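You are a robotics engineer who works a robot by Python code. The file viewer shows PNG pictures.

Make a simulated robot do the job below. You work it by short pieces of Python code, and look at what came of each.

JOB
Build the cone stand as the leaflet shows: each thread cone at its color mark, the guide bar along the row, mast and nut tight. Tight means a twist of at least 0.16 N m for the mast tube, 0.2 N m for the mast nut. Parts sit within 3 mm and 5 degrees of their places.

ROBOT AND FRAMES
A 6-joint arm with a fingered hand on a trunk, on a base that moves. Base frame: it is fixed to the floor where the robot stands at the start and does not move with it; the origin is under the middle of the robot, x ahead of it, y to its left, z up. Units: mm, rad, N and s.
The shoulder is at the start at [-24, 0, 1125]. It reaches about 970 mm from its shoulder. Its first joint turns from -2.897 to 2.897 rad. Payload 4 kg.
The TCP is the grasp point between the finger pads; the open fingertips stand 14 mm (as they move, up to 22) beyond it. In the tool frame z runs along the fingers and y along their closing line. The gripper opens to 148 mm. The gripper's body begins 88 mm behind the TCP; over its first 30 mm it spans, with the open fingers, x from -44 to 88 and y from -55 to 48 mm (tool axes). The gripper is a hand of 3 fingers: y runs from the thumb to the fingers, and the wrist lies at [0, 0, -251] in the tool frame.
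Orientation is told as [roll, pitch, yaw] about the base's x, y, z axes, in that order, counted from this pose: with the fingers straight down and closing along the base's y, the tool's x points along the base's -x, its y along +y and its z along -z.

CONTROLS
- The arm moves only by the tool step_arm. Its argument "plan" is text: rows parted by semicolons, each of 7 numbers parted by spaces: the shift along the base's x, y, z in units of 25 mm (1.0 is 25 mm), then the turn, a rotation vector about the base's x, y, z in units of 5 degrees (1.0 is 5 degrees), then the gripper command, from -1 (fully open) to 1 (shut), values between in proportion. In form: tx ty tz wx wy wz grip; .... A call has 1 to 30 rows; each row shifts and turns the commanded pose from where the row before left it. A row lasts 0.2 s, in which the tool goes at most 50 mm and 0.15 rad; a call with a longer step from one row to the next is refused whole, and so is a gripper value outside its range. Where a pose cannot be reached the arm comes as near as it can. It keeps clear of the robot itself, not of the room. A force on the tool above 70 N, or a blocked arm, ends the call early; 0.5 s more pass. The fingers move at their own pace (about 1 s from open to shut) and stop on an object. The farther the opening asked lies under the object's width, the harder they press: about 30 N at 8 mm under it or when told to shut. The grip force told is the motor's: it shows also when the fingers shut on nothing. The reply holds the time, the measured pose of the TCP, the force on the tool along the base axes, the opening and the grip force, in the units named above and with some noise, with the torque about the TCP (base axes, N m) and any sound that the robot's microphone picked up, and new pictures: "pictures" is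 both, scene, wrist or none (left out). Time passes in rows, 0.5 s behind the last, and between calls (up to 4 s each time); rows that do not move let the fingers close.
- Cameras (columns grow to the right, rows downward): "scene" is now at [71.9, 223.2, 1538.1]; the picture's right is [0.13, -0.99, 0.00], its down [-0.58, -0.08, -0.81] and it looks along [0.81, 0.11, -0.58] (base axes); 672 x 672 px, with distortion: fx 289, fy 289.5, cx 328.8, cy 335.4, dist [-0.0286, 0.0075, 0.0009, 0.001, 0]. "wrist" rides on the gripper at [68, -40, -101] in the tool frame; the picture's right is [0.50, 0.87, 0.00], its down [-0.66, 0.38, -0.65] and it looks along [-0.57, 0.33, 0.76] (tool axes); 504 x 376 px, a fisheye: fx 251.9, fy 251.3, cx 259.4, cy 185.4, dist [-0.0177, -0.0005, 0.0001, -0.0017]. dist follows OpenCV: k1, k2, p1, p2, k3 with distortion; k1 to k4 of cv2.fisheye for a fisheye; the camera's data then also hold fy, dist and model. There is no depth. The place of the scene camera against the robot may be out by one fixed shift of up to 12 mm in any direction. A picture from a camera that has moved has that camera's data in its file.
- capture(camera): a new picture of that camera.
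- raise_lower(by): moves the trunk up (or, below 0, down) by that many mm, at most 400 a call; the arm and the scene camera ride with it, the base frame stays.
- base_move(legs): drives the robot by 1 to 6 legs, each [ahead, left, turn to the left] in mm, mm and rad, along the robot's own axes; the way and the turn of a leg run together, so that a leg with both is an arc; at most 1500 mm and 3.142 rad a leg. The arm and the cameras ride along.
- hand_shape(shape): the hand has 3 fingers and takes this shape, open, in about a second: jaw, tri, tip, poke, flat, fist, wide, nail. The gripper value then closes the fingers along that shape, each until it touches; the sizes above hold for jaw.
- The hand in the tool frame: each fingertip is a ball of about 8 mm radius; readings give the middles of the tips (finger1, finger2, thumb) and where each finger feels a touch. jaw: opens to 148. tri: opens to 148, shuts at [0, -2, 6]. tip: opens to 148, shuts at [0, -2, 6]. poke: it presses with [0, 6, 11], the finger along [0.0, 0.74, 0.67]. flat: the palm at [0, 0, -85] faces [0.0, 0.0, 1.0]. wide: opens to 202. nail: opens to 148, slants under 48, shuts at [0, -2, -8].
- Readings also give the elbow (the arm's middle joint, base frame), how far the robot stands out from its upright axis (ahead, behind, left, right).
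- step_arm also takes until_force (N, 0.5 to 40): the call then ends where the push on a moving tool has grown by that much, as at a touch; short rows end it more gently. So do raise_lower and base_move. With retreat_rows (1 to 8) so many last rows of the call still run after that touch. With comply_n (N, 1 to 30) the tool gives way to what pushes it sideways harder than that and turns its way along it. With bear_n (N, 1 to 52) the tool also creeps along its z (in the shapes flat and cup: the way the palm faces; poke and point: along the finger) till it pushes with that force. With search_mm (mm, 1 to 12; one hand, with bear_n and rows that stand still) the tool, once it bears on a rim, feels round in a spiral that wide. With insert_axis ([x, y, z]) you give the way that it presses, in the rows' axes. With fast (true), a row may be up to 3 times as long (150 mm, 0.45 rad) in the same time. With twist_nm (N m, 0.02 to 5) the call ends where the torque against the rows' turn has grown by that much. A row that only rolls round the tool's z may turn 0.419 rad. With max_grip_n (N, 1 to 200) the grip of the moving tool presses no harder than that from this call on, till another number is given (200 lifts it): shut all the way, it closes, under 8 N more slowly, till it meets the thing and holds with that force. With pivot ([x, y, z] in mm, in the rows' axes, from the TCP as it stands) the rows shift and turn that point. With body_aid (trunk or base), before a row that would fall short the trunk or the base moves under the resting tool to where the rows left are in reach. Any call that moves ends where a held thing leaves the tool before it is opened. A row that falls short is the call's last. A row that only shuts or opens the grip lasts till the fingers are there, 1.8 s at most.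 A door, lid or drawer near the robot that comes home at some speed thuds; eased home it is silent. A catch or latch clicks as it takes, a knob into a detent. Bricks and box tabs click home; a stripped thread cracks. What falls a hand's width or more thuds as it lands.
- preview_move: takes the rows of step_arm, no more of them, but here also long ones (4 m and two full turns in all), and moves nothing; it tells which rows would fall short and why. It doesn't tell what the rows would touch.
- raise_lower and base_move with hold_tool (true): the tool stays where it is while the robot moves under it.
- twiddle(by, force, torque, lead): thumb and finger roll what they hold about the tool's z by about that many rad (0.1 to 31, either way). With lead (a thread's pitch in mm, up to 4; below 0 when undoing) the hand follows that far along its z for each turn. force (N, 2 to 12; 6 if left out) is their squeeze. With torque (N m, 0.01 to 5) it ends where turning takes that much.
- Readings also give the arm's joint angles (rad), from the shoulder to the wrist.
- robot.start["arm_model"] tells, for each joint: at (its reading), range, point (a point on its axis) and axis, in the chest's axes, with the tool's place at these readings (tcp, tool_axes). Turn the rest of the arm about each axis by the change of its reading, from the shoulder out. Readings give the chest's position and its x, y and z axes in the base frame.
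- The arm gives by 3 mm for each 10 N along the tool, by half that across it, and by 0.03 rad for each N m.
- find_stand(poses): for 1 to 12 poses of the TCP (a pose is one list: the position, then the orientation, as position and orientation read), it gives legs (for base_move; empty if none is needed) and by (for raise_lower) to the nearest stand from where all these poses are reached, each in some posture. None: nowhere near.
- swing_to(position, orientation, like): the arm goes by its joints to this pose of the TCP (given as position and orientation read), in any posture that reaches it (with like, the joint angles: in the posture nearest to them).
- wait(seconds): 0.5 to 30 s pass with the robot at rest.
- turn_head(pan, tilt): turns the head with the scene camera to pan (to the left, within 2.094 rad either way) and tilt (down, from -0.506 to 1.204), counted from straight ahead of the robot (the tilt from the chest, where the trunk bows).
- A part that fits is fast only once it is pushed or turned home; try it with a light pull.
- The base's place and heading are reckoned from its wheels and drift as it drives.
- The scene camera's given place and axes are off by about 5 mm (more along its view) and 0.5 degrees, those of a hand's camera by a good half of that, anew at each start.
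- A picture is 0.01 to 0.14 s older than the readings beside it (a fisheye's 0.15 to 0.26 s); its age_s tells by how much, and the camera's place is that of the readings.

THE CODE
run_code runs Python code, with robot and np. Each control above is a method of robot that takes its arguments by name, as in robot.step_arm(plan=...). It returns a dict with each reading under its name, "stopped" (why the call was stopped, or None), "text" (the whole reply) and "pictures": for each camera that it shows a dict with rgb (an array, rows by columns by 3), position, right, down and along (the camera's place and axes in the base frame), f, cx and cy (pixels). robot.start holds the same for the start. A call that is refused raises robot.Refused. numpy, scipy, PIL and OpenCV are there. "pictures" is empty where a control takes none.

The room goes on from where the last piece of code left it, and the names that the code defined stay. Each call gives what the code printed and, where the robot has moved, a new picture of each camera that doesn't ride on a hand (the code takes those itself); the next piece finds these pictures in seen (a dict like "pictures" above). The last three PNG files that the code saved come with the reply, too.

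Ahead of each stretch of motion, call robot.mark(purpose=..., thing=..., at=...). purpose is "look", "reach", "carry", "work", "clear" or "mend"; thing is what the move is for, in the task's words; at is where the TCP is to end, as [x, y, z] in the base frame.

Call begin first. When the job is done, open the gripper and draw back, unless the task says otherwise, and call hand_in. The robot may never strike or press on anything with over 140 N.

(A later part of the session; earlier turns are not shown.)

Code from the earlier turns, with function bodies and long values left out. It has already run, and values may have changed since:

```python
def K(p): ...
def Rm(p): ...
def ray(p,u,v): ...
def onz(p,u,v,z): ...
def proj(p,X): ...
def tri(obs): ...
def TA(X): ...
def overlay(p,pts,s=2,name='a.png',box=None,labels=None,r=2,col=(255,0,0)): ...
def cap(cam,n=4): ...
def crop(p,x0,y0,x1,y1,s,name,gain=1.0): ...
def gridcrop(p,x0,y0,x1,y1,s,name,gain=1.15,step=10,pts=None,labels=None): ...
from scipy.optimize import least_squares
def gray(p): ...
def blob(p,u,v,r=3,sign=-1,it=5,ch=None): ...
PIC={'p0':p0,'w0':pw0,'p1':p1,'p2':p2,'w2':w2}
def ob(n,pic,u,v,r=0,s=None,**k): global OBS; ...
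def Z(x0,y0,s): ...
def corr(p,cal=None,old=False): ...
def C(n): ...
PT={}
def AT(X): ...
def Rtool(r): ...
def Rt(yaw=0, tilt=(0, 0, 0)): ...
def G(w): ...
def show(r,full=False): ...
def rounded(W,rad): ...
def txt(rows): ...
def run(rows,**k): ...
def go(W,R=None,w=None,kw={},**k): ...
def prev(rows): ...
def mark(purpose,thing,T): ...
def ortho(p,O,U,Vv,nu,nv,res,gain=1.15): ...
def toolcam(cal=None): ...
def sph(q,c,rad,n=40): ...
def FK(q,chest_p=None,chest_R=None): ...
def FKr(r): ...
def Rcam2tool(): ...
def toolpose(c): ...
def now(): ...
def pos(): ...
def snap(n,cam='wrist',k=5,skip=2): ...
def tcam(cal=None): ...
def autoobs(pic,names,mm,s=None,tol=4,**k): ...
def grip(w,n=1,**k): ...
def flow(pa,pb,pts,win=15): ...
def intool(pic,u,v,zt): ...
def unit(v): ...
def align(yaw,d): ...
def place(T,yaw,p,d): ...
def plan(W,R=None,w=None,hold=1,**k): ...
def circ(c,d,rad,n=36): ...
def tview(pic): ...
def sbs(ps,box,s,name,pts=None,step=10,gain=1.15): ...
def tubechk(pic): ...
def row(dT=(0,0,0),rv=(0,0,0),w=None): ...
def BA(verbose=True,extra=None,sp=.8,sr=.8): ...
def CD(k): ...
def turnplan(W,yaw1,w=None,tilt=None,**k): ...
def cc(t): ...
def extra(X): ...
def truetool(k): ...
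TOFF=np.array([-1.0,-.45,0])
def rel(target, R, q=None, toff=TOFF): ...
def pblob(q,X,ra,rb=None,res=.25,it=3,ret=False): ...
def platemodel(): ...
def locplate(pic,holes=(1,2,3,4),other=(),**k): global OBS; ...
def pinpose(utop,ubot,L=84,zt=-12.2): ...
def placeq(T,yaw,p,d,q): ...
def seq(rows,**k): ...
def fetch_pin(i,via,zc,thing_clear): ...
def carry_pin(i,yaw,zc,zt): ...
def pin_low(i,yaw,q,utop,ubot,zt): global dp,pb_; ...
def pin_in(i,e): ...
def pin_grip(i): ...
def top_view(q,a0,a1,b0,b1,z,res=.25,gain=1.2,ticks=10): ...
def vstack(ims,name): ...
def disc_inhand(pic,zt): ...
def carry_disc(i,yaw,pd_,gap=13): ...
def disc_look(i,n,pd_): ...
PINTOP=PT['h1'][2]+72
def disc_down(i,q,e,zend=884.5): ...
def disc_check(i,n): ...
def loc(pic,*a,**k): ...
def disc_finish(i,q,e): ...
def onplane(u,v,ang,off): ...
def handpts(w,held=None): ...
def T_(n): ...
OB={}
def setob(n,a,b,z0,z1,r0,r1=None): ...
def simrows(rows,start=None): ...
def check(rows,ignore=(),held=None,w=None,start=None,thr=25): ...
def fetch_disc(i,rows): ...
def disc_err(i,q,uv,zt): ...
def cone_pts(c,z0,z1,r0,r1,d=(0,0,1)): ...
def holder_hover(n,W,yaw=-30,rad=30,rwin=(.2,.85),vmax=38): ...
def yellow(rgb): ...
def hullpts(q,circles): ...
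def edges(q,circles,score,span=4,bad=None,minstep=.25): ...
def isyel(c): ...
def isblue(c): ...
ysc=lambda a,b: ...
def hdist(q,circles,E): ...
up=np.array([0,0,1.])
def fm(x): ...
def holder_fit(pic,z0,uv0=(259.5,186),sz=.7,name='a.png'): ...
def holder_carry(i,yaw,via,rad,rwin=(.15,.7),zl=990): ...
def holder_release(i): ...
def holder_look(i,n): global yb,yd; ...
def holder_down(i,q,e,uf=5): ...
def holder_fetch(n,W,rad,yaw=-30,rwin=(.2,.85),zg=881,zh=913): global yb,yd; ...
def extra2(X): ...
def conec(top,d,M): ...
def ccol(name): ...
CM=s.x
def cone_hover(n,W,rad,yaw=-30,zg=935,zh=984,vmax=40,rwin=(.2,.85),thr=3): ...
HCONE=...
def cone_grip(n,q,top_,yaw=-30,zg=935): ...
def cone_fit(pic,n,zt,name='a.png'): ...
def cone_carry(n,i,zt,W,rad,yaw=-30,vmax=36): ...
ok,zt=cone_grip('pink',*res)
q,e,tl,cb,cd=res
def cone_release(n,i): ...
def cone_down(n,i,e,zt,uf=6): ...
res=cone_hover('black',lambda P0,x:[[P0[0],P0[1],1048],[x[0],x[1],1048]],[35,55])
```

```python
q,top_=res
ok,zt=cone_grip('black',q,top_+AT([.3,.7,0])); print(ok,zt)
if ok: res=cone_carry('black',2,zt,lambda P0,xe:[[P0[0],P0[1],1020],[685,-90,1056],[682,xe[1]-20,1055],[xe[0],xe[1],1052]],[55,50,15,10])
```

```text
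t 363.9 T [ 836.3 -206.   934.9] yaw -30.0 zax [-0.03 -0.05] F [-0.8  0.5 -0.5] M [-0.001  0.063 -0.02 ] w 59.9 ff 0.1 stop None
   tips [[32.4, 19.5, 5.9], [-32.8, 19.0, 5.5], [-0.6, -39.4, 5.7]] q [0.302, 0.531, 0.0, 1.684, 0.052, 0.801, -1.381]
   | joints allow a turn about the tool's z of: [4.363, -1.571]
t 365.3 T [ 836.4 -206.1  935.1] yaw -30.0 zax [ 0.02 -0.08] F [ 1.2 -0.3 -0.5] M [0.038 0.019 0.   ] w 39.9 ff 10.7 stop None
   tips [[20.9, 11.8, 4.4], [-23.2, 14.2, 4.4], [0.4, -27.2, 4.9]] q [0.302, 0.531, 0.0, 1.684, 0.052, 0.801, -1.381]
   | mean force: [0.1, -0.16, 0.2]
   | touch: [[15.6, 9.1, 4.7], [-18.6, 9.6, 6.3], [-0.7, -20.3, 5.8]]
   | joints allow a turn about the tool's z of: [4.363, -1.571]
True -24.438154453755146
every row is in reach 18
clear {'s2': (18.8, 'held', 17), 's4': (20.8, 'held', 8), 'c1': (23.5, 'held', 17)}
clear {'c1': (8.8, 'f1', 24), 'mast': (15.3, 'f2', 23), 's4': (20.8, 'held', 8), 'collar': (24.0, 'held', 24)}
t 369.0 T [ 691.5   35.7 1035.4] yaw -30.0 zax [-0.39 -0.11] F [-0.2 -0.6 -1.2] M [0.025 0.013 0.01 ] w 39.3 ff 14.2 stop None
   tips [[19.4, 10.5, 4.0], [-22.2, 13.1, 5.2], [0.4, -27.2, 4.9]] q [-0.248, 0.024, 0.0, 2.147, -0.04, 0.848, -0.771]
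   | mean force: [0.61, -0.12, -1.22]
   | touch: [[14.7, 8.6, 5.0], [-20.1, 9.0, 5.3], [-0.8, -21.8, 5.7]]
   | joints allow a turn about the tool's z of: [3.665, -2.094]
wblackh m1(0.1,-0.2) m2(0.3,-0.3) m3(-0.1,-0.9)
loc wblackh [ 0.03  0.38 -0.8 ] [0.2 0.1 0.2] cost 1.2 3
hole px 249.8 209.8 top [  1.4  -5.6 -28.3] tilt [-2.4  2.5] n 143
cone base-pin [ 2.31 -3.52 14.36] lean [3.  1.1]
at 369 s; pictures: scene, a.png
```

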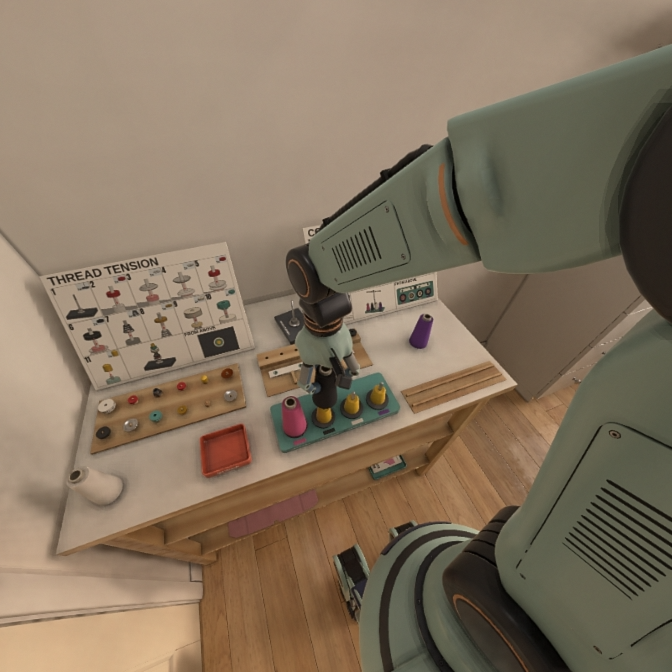

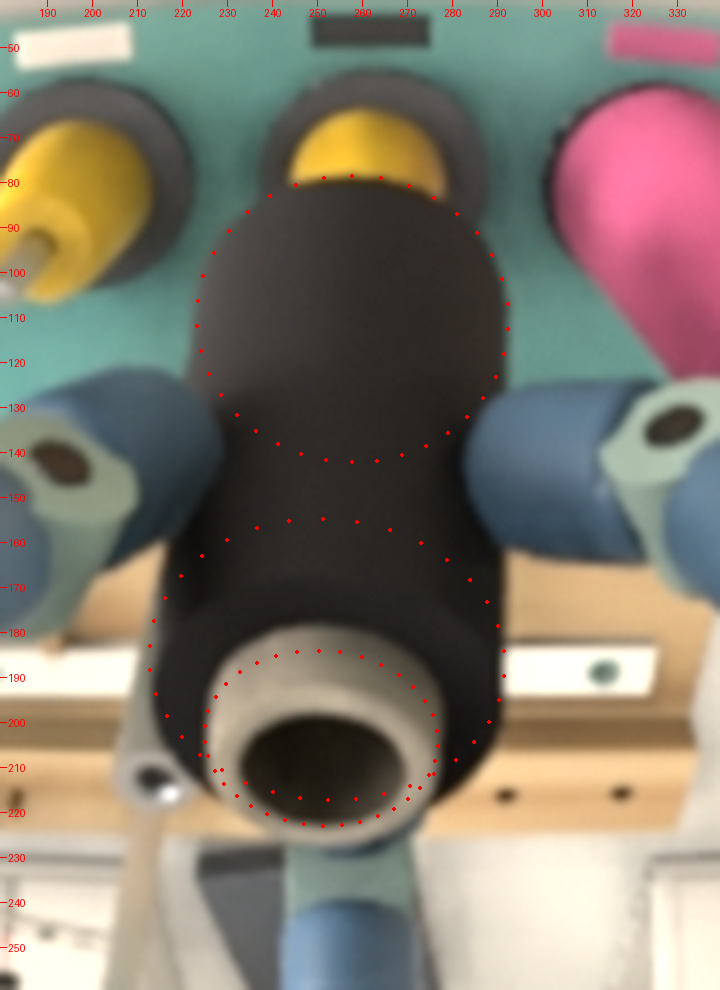

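```python
def cone_err(i,q,ubase,utop,zt):
    t_=intool(None,*utop,zt); b_=intool(None,*ubase,zt+107.6); d=unit(b_-t_); cb=t_+d*111
    xt,Rt_=q['tool']; S=PT['h%d'%i].copy(); S[2]=PINTOP; e=TA(xt+Rt_@cb-S); tl=np.degrees(TA(Rt_@d)[:2]); print('top',t_.round(1),'base',cb.round(1),'e',e.round(1),'lean',tl.round(1)); return e,tl
q,e,tl,cb,cd=res
ub=proj(tcam(),cb-cd*3.4)[0]; print(ub)
e,tl=cone_err(2,q,ub,(250.6,210.5),zt)
done=cone_down('black',2,e,zt); print(done)
```

```text
[257.73121808 111.83163481]
top [ -5.2  -2.2 -24.4] base [-4.7  0.1 86.5] e [ 3.9 -3.5 10.3] lean [0.  1.3]
t 373.6 T [687.2  38.6 958.7] yaw -30.0 zax [-0.39 -0.11] F [ 0.4 -0.2 -0.2] M [-0.019 -0.026  0.02 ] w 38.7 ff 15.1 stop stopped in row 20: the force on the tool changed by as much as was asked; the commanded pose now lies on the row's line, as far along as the tool got
   tips [[19.9, 11.1, 5.1], [-22.2, 13.1, 5.2], [0.0, -26.2, 5.0]] q [-0.255, 0.171, 0.0, 2.236, -0.056, 0.613, -0.745]
   | touch: [[15.0, 8.7, 4.8], [-18.7, 9.1, 6.4], [-1.5, -22.0, 6.1]]
   | joints allow a turn about the tool's z of: [3.665, -2.269]
   | stopped in row 20: the force on the tool changed by as much as was asked; the commanded pose now lies on the row's line, as far along as the tool got
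cone base z 874.1321523959825
True
at 374 s; pictures: scene, d.png
```

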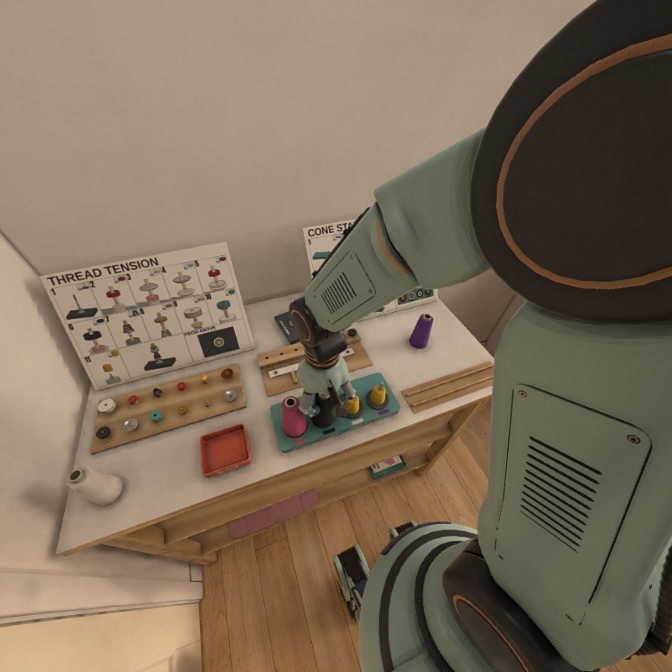

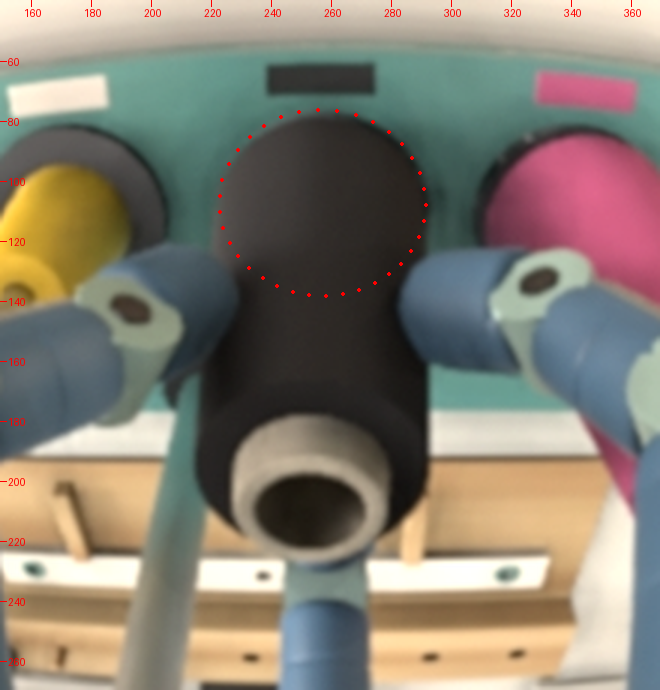

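```python
cone_release('black',2)
res=cone_hover('white',lambda P0,x:[[P0[0],P0[1],1025],[x[0],x[1],1025]],[22,35],thr=2)
```

```text
t 374.6 T [687.1  38.7 958.3] yaw -30.0 zax [-0.39 -0.11] F [-0.6  0.8 -0.7] M [-0.01   0.003 -0.04 ] w 56.5 ff 0.0 stop None
   tips [[30.6, 17.3, 6.1], [-30.6, 18.3, 6.3], [0.8, -36.0, 5.6]] q [-0.255, 0.171, 0.0, 2.236, -0.054, 0.613, -0.747]
   | mean force: [0.17, 0.15, 0.95]
   | joints allow a turn about the tool's z of: [3.665, -2.269]
every row is in reach
clear {'c2': (4.0, 'f2', 0), 'c1': (7.8, 'f1', 0), 'mast': (17.8, 'f2', 0), 's2': (23.2, 'f2', 0)}
t 378.9 T [690.  507.7 981.8] yaw -30.0 zax [-0.28  0.09] F [ 0.1 -0.6  1. ] M [-0.028 -0.022  0.01 ] w 63.5 ff 0.0 stop None
   tips [[33.4, 20.0, 6.0], [-33.7, 19.8, 5.7], [0.1, -39.5, 5.8]] q [-1.012, 0.888, 0.0, 0.941, -0.115, 1.243, 0.002]
   | mean force: [-0.42, -0.24, -0.25]
   | joints allow a turn about the tool's z of: [2.967, -2.967]
loc wwhitea no landmarks
top seen - expected [1.16080169 0.71652495 0.        ]
at 379 s; pictures: scene, c.png
```

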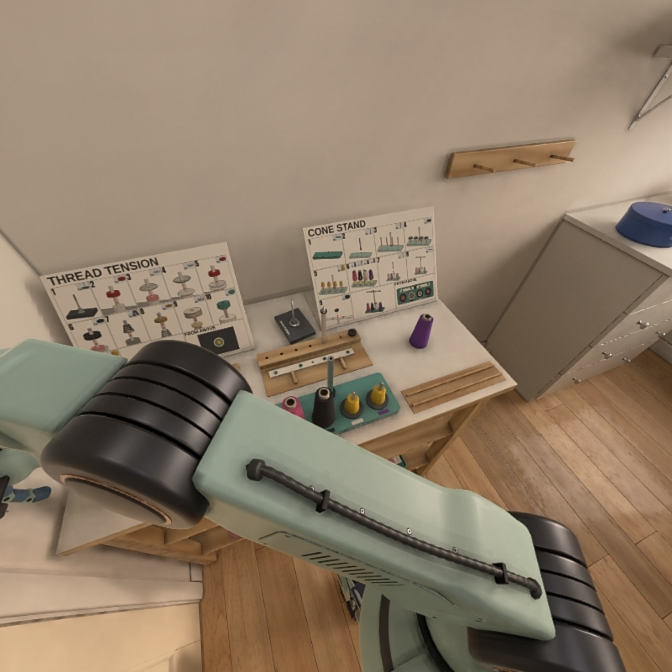

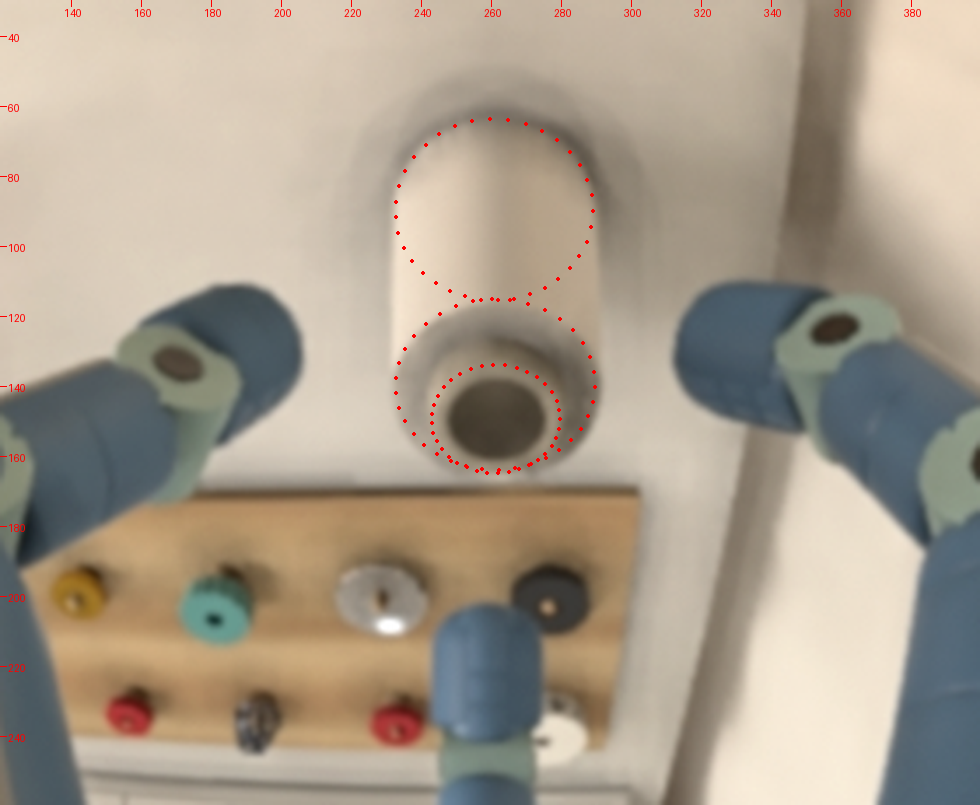

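```python
q,top_=res
ok,zt=cone_grip('white',q,top_); print(ok,zt)
if ok: res=cone_carry('white',3,zt,lambda P0,xe:[[P0[0],P0[1],1020],[686,220,1090],[688,xe[1],1092]],[60,60,30])
```

```text
t 380.3 T [690.9 508.5 935.5] yaw -30.0 zax [-0.18  0.04] F [-1.4 -0.4 -0.6] M [ 0.003  0.01  -0.02 ] w 59.8 ff 0.0 stop None
   tips [[32.1, 18.8, 6.3], [-32.0, 18.0, 6.4], [-0.2, -37.7, 5.5]] q [-1.005, 0.942, 0.0, 0.972, -0.119, 1.157, 0.005]
   | joints allow a turn about the tool's z of: [2.967, -2.967]
t 381.4 T [690.9 508.5 935.1] yaw -30.0 zax [-0.22  0.19] F [-0.4  0.2 -0.6] M [0.022 0.003 0.03 ] w 39.9 ff 14.9 stop None
   tips [[22.9, 12.9, 5.6], [-21.2, 12.4, 5.5], [-0.2, -24.3, 4.7]] q [-1.005, 0.942, 0.0, 0.972, -0.119, 1.157, 0.005]
   | mean force: [0.11, -0.12, 0.28]
   | touch: [[19.7, 8.9, 5.3], [-16.8, 11.3, 4.9], [-1.4, -19.9, 5.3]]
   | joints allow a turn about the tool's z of: [2.967, -2.967]
True -23.619637281880273
every row is in reach 25
clear {'s3': (19.2, 'held', 22), 'c2': (20.4, 'held', 19), 'c1': (20.6, 'held', 14), 'mast': (22.6, 'held', 18)}
clear {'c2': (9.0, 'f1', 31), 'mast': (15.7, 'f2', 31), 'c1': (20.6, 'held', 14), 'collar': (23.3, 'held', 31)}
t 386.5 T [ 691.3  -35.7 1036.9] yaw -30.0 zax [ 0.26 -0.02] F [ 0.4 -0.  -1.6] M [ 0.038 -0.012 -0.02 ] w 39.3 ff 14.8 stop None
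   tips [[21.6, 12.2, 5.3], [-22.3, 11.9, 4.7], [-0.2, -24.3, 4.7]] q [-0.052, -0.012, 0.0, 2.187, -0.012, 0.829, -0.986]
   | mean force: [0.19, 0.04, -1.0]
   | touch: [[18.5, 9.2, 4.6], [-16.9, 11.0, 5.2], [-0.6, -19.6, 5.8]]
   | joints allow a turn about the tool's z of: [4.014, -1.92]
wwhiteh m2(1.6,-1.1) m3(0.4,-1.5)
loc wwhiteh [-0.78  1.23 -0.33] [0.3 0.3 0.7] cost 3.7 2
hole px 257.5 207.8 top [ -0.2  -2.6 -27.2] tilt [-0.3  0.8] n 103
cone base-pin [-0.78 -2.31 13.44] lean [0.9 0.5]
at 387 s; pictures: scene, a.png
```

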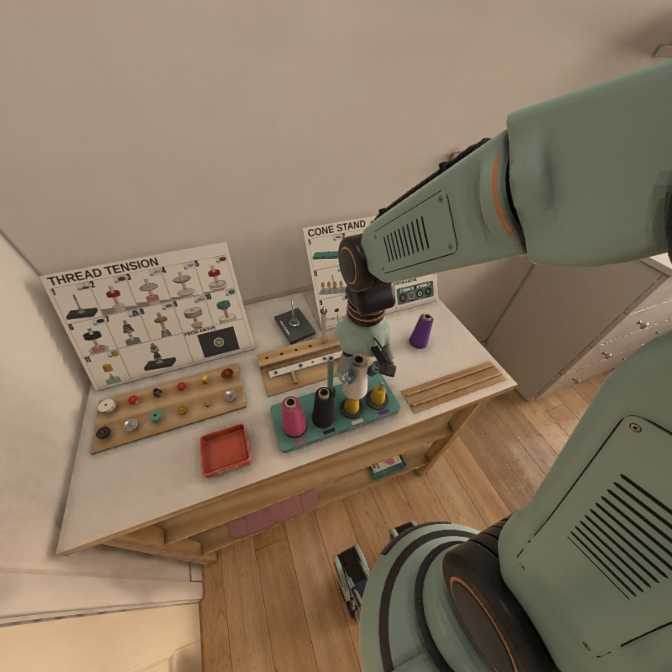

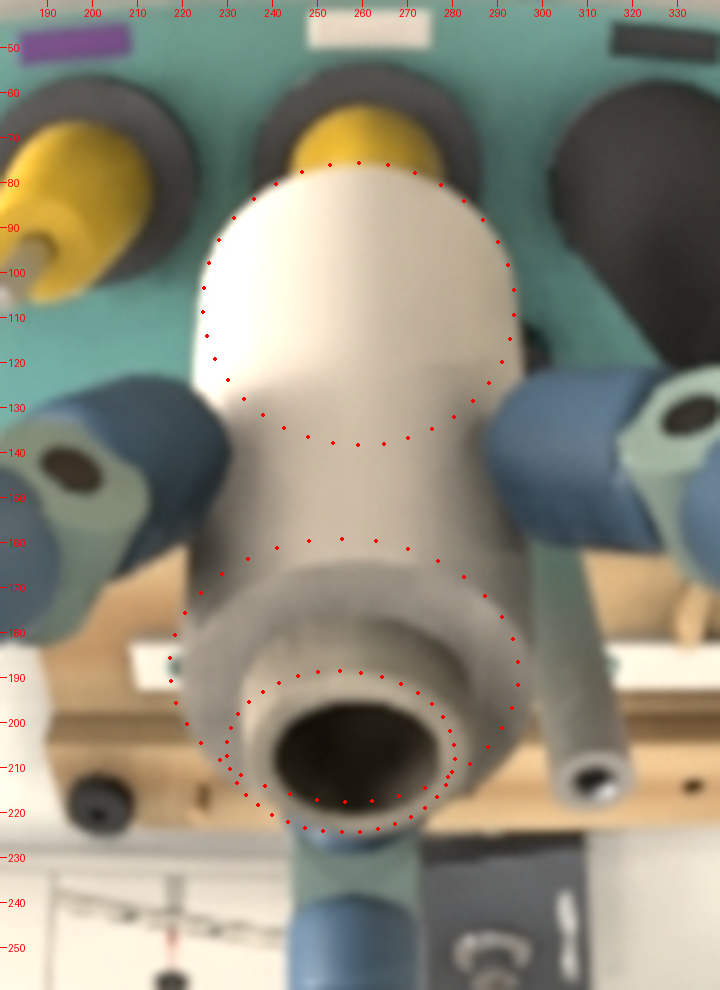

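```python
q,e,tl,cb,cd=res
ub=proj(tcam(),cb-cd*3.4)[0]; print(ub)
e,tl=cone_err(3,q,ub,(258.5,207.8),zt)
done=cone_down('white',3,e,zt); print(done); res=None
if done:
    cone_release('white',3)
    res=cone_hover('purple',lambda P0,x:[[P0[0],P0[1],1020],[x[0],x[1],1020]],[22,35],thr=2)
```

```text
[259.13903863 108.64917716]
top [ -2.6   0.4 -23.6] base [-2.  -0.3 87.4] e [ 0.7 -2.4  9.9] lean [-0.2 -0.2]
t 391.2 T [691.8 -31.1 960.5] yaw -30.0 zax [ 0.4  -0.23] F [-0.9  0.3  0.1] M [-0.029  0.009  0.01 ] w 39.1 ff 15.3 stop stopped in row 20: the force on the tool changed by as much as was asked; the commanded pose now lies on the row's line, as far along as the tool got
   tips [[21.6, 12.2, 5.3], [-22.3, 11.9, 4.7], [-0.2, -24.3, 4.7]] q [-0.063, 0.145, 0.0, 2.269, -0.021, 0.59, -0.967]
   | touch: [[18.2, 8.8, 5.6], [-17.4, 10.1, 5.4], [-0.5, -19.6, 5.2]]
   | joints allow a turn about the tool's z of: [4.014, -1.92]
   | stopped in row 20: the force on the tool changed by as much as was asked; the commanded pose now lies on the row's line, as far along as the tool got
cone base z 873.3430428211258
True
t 392.2 T [691.8 -30.9 960.5] yaw -30.0 zax [ 0.45 -0.13] F [-0.4  0.4 -0.3] M [ 0.045 -0.025 -0.04 ] w 55.4 ff 0.0 stop None
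   tips [[29.9, 18.0, 5.8], [-31.0, 16.6, 6.2], [0.4, -35.8, 6.0]] q [-0.061, 0.145, 0.0, 2.269, -0.019, 0.59, -0.969]
   | mean force: [0.02, -0.17, 0.03]
   | joints allow a turn about the tool's z of: [4.014, -1.92]
every row is in reach
clear {'c3': (5.2, 'th', 0), 'c2': (5.9, 'f1', 0), 'mast': (13.1, 'f2', 0), 's3': (24.4, 'th', 0)}
t 395.5 T [ 830.9 -307.   982. ] yaw -29.9 zax [-0.03 -0.05] F [-0.2 -0.4 -0.2] M [-0.019 -0.026  0.01 ] w 62.7 ff 0.0 stop None
   tips [[34.1, 20.3, 6.0], [-34.6, 21.0, 5.4], [0.0, -38.4, 6.0]] q [0.485, 0.546, 0.0, 1.508, 0.073, 0.97, -1.569]
   | mean force: [0.29, -0.24, 0.24]
   | joints allow a turn about the tool's z of: [4.538, -1.396]
loc wpurplea no landmarks
top seen - expected [-0.81230133 -0.59702903  0.        ]
at 396 s; pictures: scene, d.png, c.png
```

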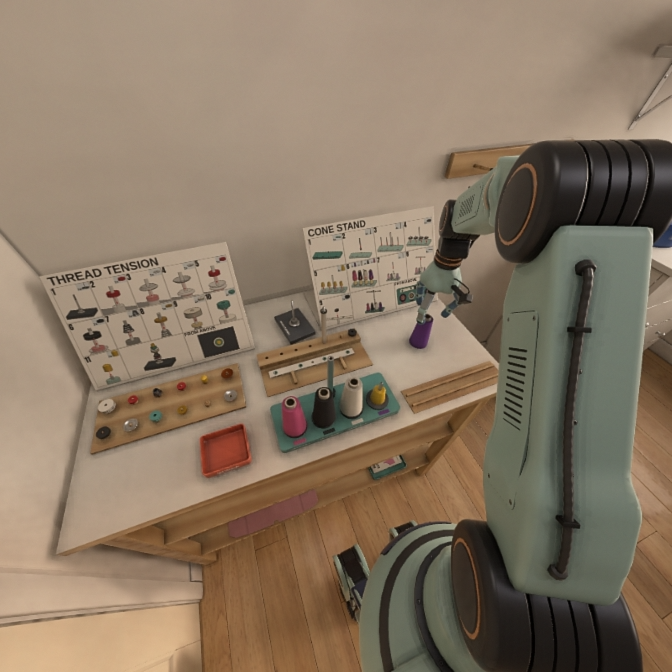

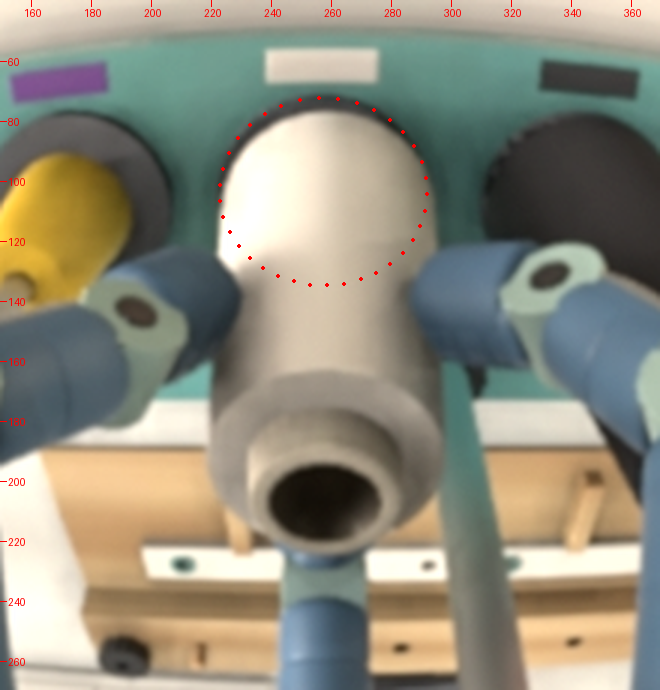

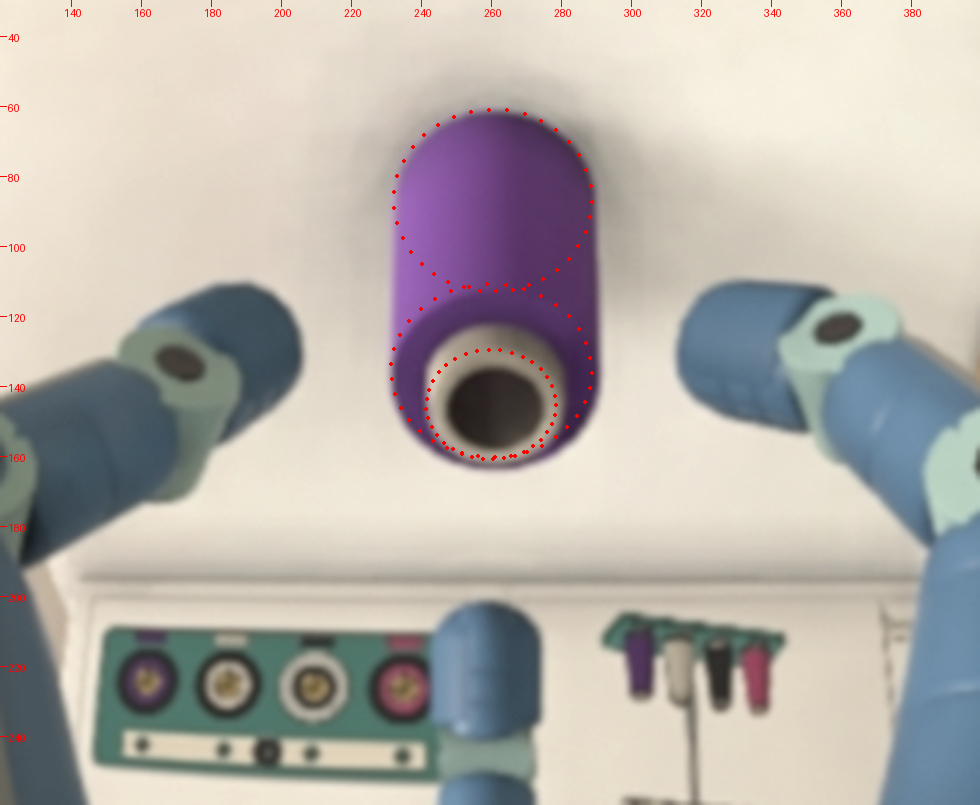

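```python
q,top_=res
ok,zt=cone_grip('purple',q,top_+AT([.5,0,0])); print(ok,zt)
if ok: res=cone_carry('purple',4,zt,lambda P0,xe:[[P0[0],P0[1],1020],[xe[0],xe[1],1062]],[55,22])
```

```text
t 396.8 T [ 833.1 -308.   935.8] yaw -29.9 zax [-0.03 -0.05] F [ 0.1 -0.   0. ] M [-0.016  0.016  0.04 ] w 59.7 ff 0.0 stop None
   tips [[33.3, 18.9, 5.0], [-32.6, 18.5, 5.9], [-0.2, -38.5, 6.3]] q [0.48, 0.611, 0.0, 1.541, 0.077, 0.871, -1.573]
   | joints allow a turn about the tool's z of: [4.538, -1.396]
t 398.3 T [ 831.7 -307.5  933.5] yaw -29.9 zax [-0.03 -0.05] F [-0.8  0.6 -0.3] M [-0.047 -0.016  0.01 ] w 37.5 ff 12.0 stop None
   tips [[22.5, 13.8, 5.8], [-21.5, 12.9, 4.1], [0.5, -26.7, 4.2]] q [0.48, 0.611, 0.0, 1.543, 0.077, 0.869, -1.573]
   | mean force: [-0.04, 0.13, 0.25]
   | touch: [[17.8, 11.1, 5.9], [-17.2, 9.6, 6.4], [0.7, -20.6, 6.3]]
   | joints allow a turn about the tool's z of: [4.538, -1.396]
True -23.429788262495208
every row is in reach 16
clear {'s4': (19.3, 'held', 15), 'c3': (23.5, 'held', 15)}
clear {'c3': (9.0, 'f1', 22)}
t 401.7 T [ 691.2 -102.3 1036.9] yaw -29.9 zax [-0.09  0.19] F [-0.7 -0.2 -0.6] M [-0.006 -0.019 -0.04 ] w 37.2 ff 14.9 stop None
   tips [[22.6, 12.5, 5.2], [-21.5, 12.9, 4.1], [-0.2, -24.7, 4.7]] q [0.154, 0.002, 0.0, 2.175, 0.031, 0.836, -1.22]
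   | mean force: [0.21, 0.39, -0.91]
   | touch: [[17.7, 11.6, 6.3], [-17.8, 8.9, 6.2], [1.2, -20.0, 6.1]]
   | joints allow a turn about the tool's z of: [4.189, -1.745]
wpurpleh m2(0.3,-0.1) m3(-0.6,-0.9)
loc wpurpleh [ 0.27  0.67 -0.44] [-0.  -0.1  0.5] cost 2.5 2
hole px 257.7 206.9 top [  2.5  -1.8 -30.9] tilt [-1.4  0.6] n 150
cone base-pin [-2.33  0.03 15.99] lean [1.3 0. ]
at 402 s; pictures: scene, a.png
```

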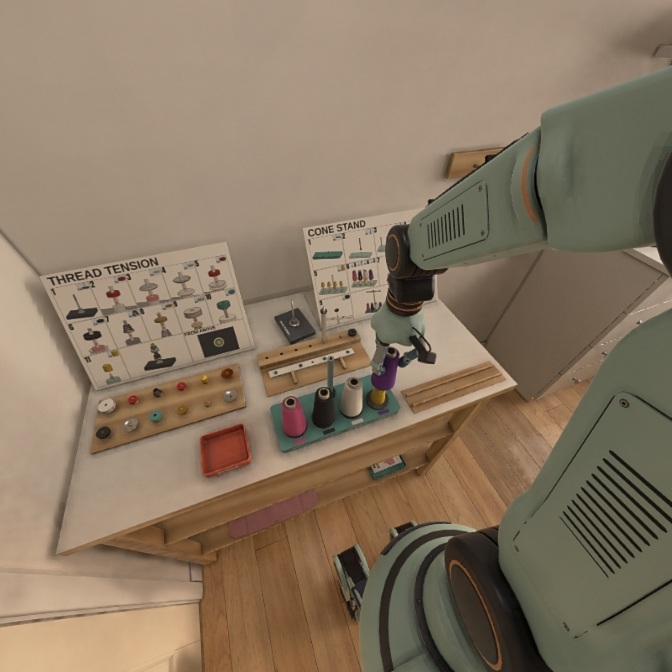

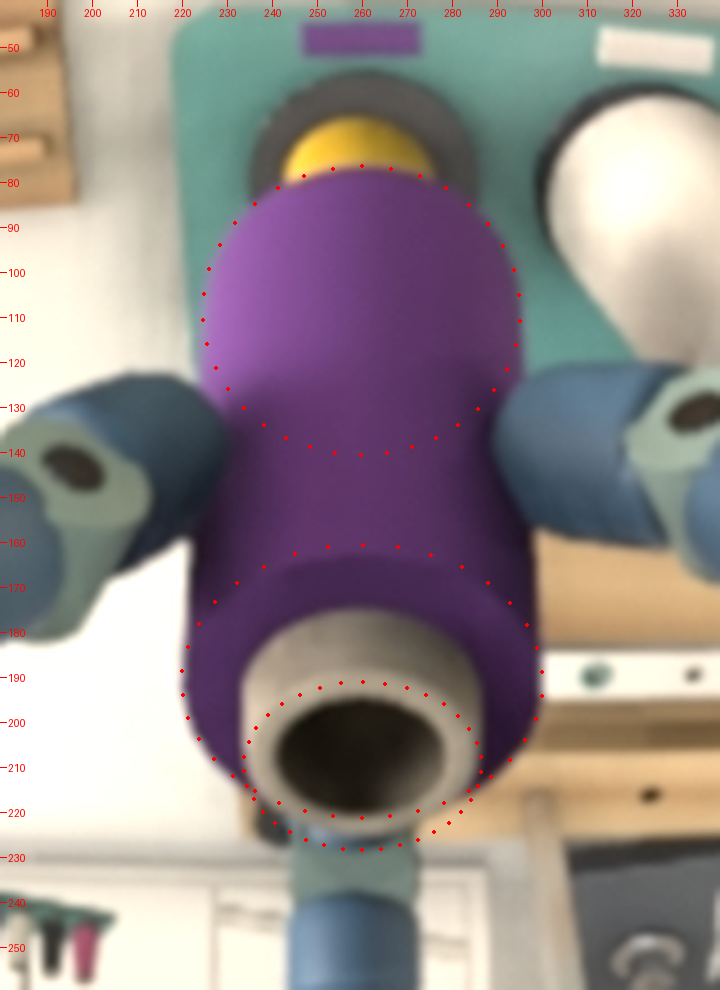

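```python
q,e,tl,cb,cd=res
ub=proj(tcam(),cb-cd*3.4)[0]
e,tl=cone_err(4,q,ub,(259.4,207.2),zt)
done=cone_down('purple',4,e,zt); print(done)
Rd=PT['rodtip']
def rodpts(c): return sum([circ([c[0],c[1],z_],up,r_,20) for z_,r_ in ((870,6),(986,8),(990,8),(1005,3))],[])
sbs([CD('w4'),CD('w12'),loc('wy1b'),loc('wp4a')],[(305,150,365,250),(62,245,102,295),(425,250,480,360),(420,235,460,305)],6,'a.png',rodpts(Rd),10,1.2)
vstack([top_view(CD(k),838,885,-120,140,858.7,res=.2) for k in('w4','w5b','w13','wg4')],'b.png')
```

```text
top [ -2.3   0.7 -23.4] base [-2.9  0.9 87.6] e [0.8 0.1 8.5] lean [0.2 0.2]
t 406.3 T [ 690.6 -105.6  958.6] yaw -29.9 zax [-0.09  0.19] F [0.8 1.2 2.1] M [ 0.003 -0.022 -0.01 ] w 37.2 ff 15.5 stop stopped in row 19: the force on the tool changed by as much as was asked; the commanded pose now lies on the row's line, as far along as the tool got
   tips [[22.8, 12.9, 4.9], [-21.5, 12.9, 4.1], [-0.2, -24.7, 4.7]] q [0.152, 0.159, 0.0, 2.255, 0.042, 0.6, -1.232]
   | touch: [[18.8, 11.7, 5.7], [-18.0, 8.1, 5.5], [1.0, -20.1, 5.9]]
   | joints allow a turn about the tool's z of: [4.189, -1.745]
   | stopped in row 19: the force on the tool changed by as much as was asked; the commanded pose now lies on the row's line, as far along as the tool got
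cone base z 871.3456115058759
True
loc wy1b [ 0.6  -0.09 -0.67] [-0.2 -0.4  0.6] cost 4.9 5
loc wp4a [-0.37 -0.14 -0.07] [ 0.1  0.1 -0.2] cost 0.8 7
at 406 s; pictures: scene, d.png, a.png, b.png
```

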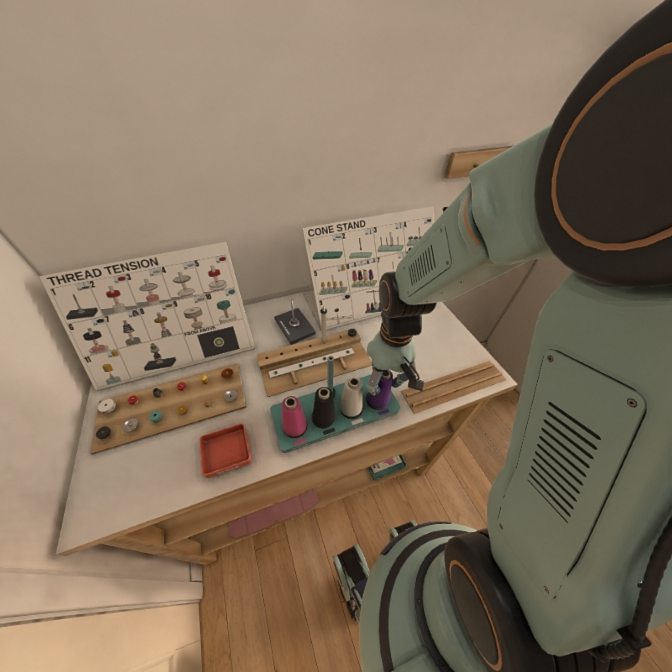

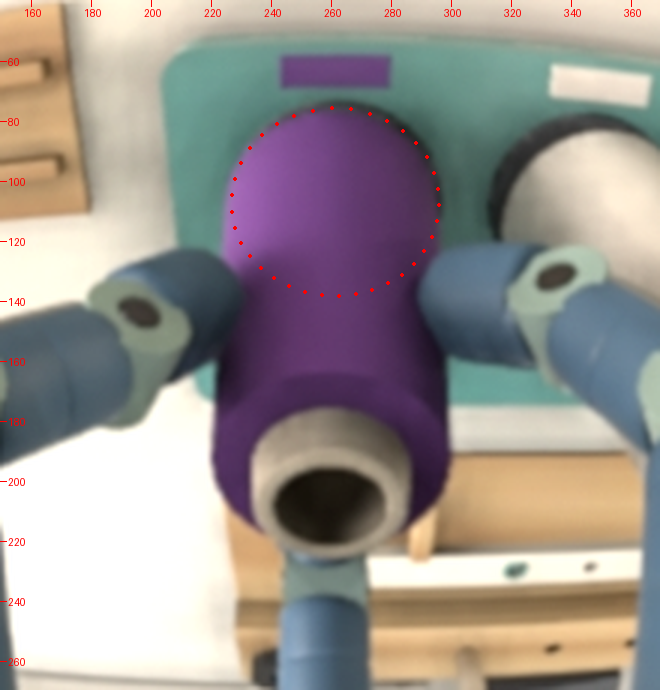

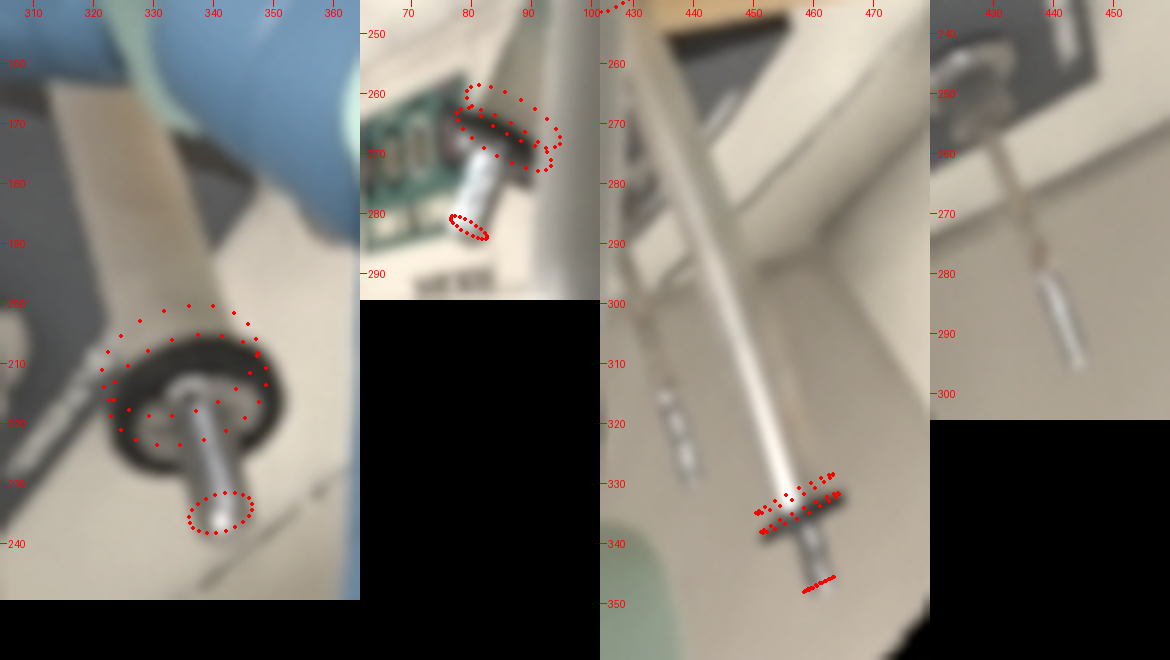

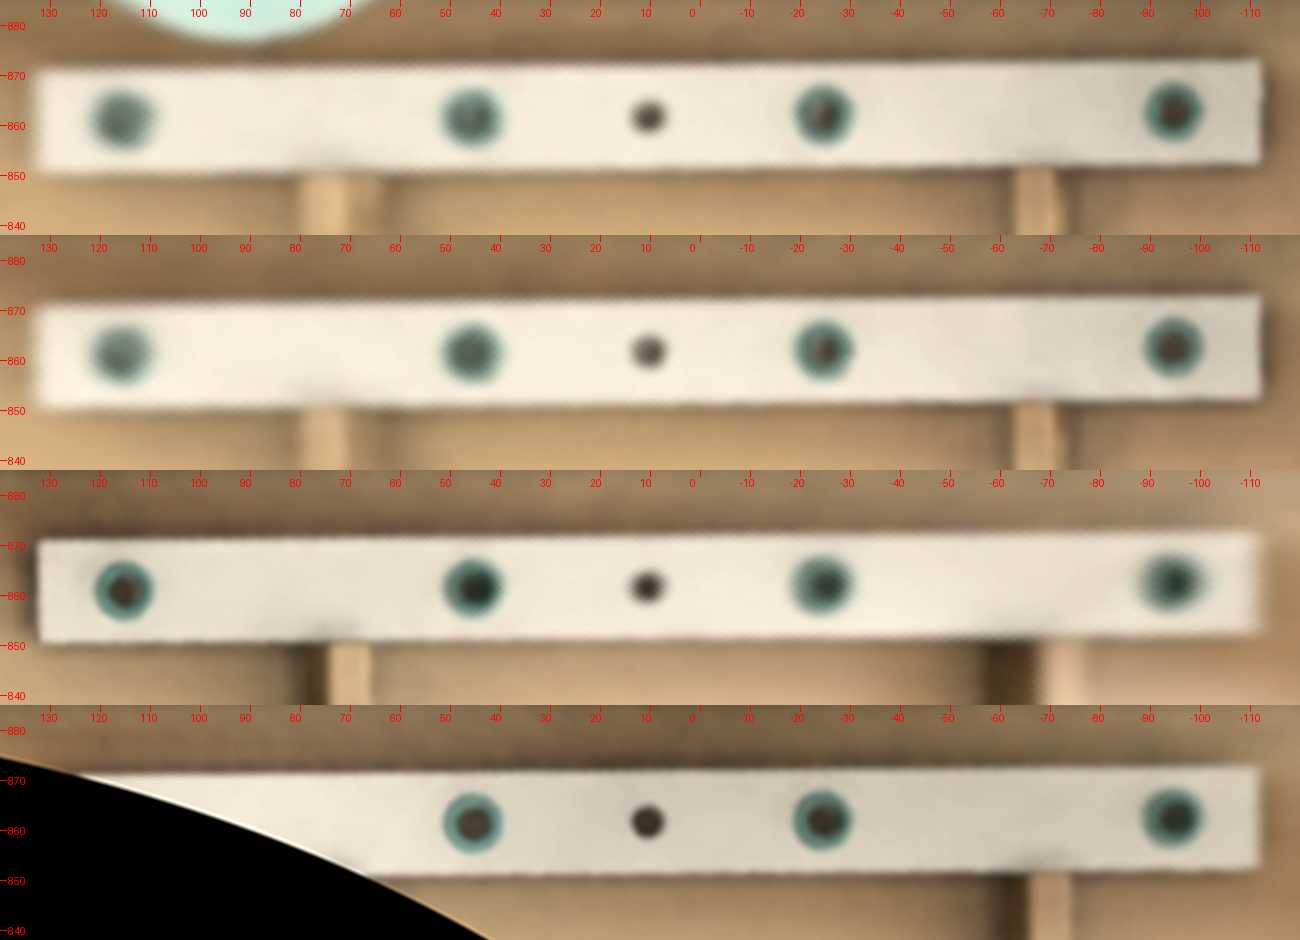

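```python
sbs([C('wd1e'),C('wy1e')],[(270,235,380,295),(190,225,300,285)],6,'a.png',None,10,0.95)
sbs([C('wd1b'),C('wp4a')],[(425,185,504,275),(410,100,504,190)],7,'b.png',None,10,1.2)
sbs([C('w13'),C('w9')],[(100,30,260,130),(340,0,440,80)],5,'c.png',None,10,1.1)
```

```text
at 406 s; pictures: a.png, b.png, c.png
```

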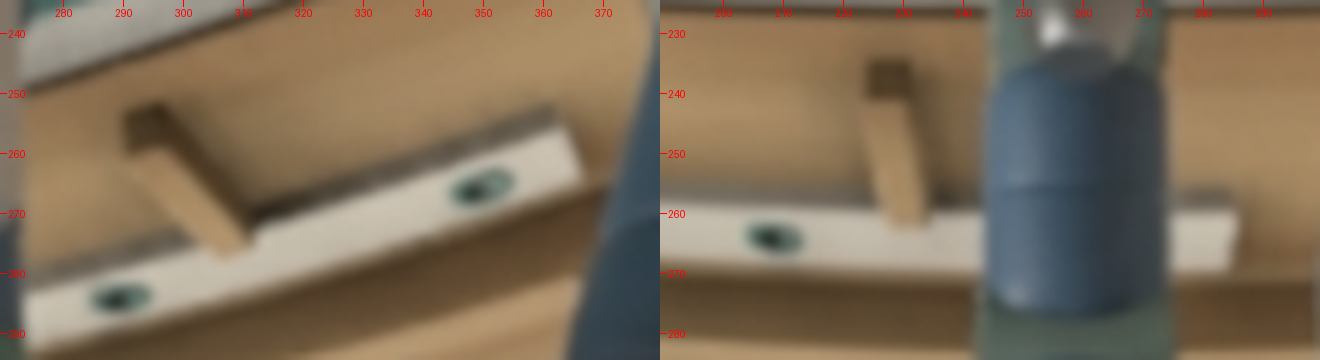

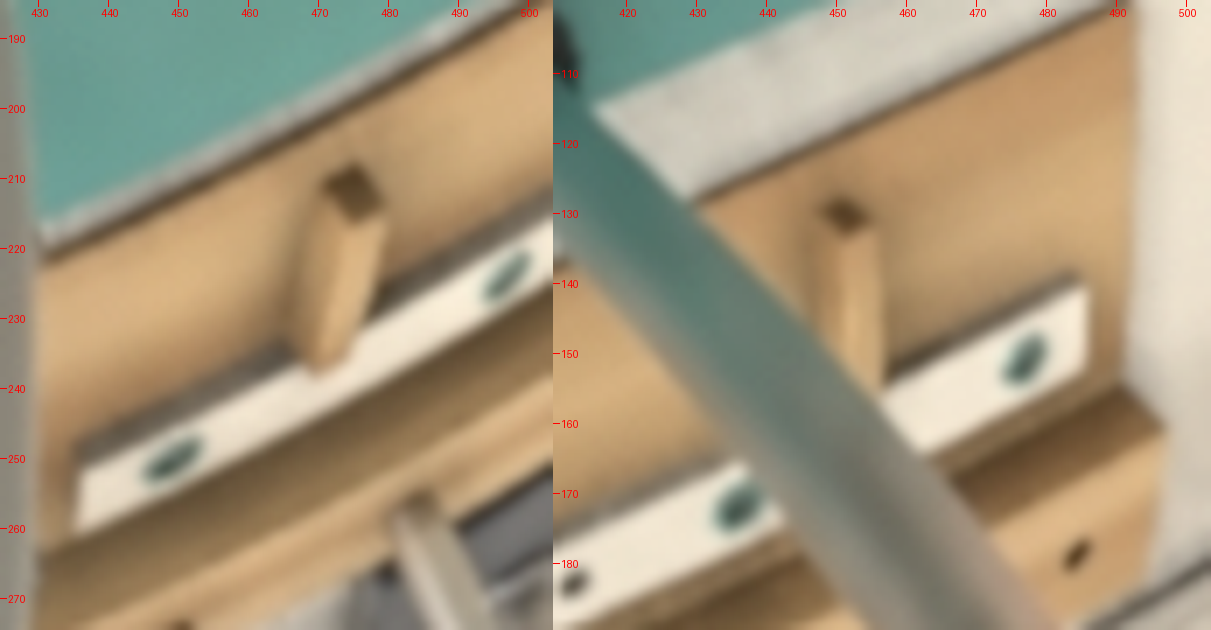

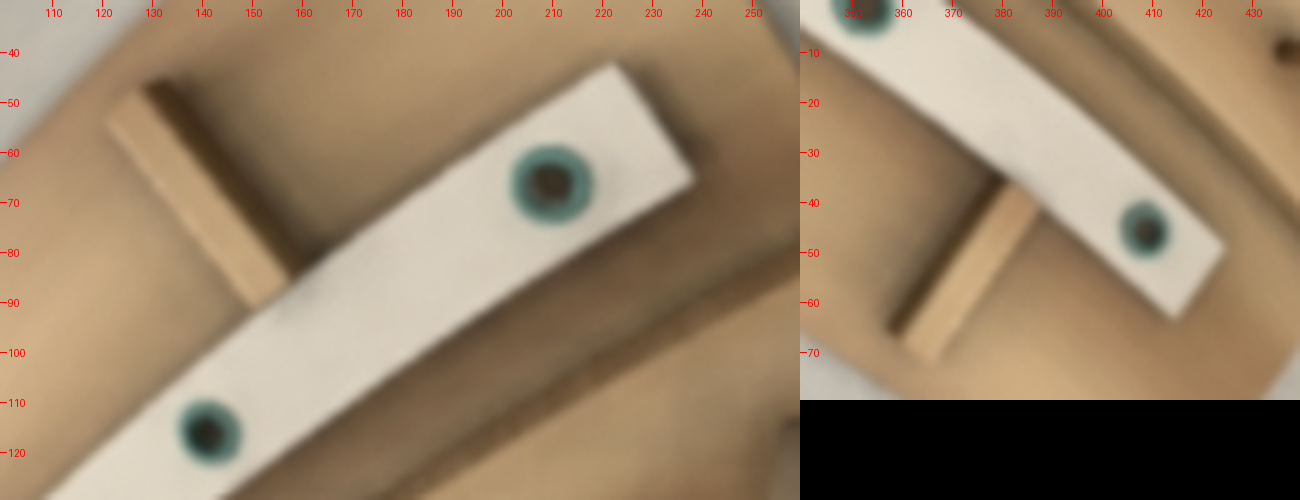

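```python
cone_release('purple',4)
Y=T_('rodtip'); R=Rt(-30); x=TA(AT([Y[0],Y[1],1028])-R@TOFF); P0=pos()
rows=plan([[P0[0],P0[1],1030],[x[0],x[1],1062],x],R,40,rad=[30,30],gwin=(.45,.9),vmax=38,acc=9,hold=2)
if check(rows+[row([0,0,-19],w=40)]*3,('rod',))>2:
    mark('reach','upper mast rod',[Y[0],Y[1],970]); run(rows); print(pos())
    snap('wra'); autoobs('wra',['e1','e2','e3','e4'],6,s=.3); autoobs('wra',['bar','nut'],4.5,s=.4); q=loc('wra')
    gridcrop(q,0,0,504,376,2.5,'a.png',step=20,pts=[PT[n] for n in('e1','e2','e3','e4','bar','nut','rodtip')])
    gridcrop(q,230,70,290,170,10,'b.png',step=5,pts=rodpts(Rd))
```

```text
t 407.4 T [ 689.2 -104.5  958.3] yaw -29.9 zax [-0.09  0.19] F [ 0.3  1.  -0.3] M [ 0.038 -0.012  0.02 ] w 57.0 ff 0.0 stop None
   tips [[31.6, 17.3, 6.0], [-32.0, 18.8, 6.1], [-0.7, -35.7, 5.7]] q [0.155, 0.157, 0.0, 2.258, 0.042, 0.599, -1.234]
   | mean force: [0.24, 0.47, 0.73]
   | joints allow a turn about the tool's z of: [4.189, -1.745]
clear {'c4': (4.4, 'f2', 0), 'c3': (9.6, 'f1', 0), 's4': (22.7, 'f2', 0)}
t 410.5 T [ 911.2  -40.  1028.8] yaw -29.9 zax [ 0.02 -0.08] F [ 0.4  0.1 -0.2] M [-0.013  0.025  0.01 ] w 38.4 ff 0.1 stop None
   tips [[23.9, 14.4, 6.1], [-24.0, 13.5, 6.3], [0.2, -28.5, 6.7]] q [-0.021, 0.525, 0.0, 1.37, -0.003, 1.114, -1.025]
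   | mean force: [-0.15, 0.56, -0.05]
   | joints allow a turn about the tool's z of: [4.014, -1.92]
[ 912.75870196  -40.08057384 1029.42069065]
wra e1(-0.4,0.7) e2(-0.5,0.9) e3(-0.2,1.0) e4(0.2,1.2)
wra bar(-0.4,1.0) nut(0.1,0.9)
loc wra [-1.09  0.14  0.52] [ 0.1  0.4 -0.5] cost 1.1 6
at 411 s; pictures: scene, a.png, b.png
```

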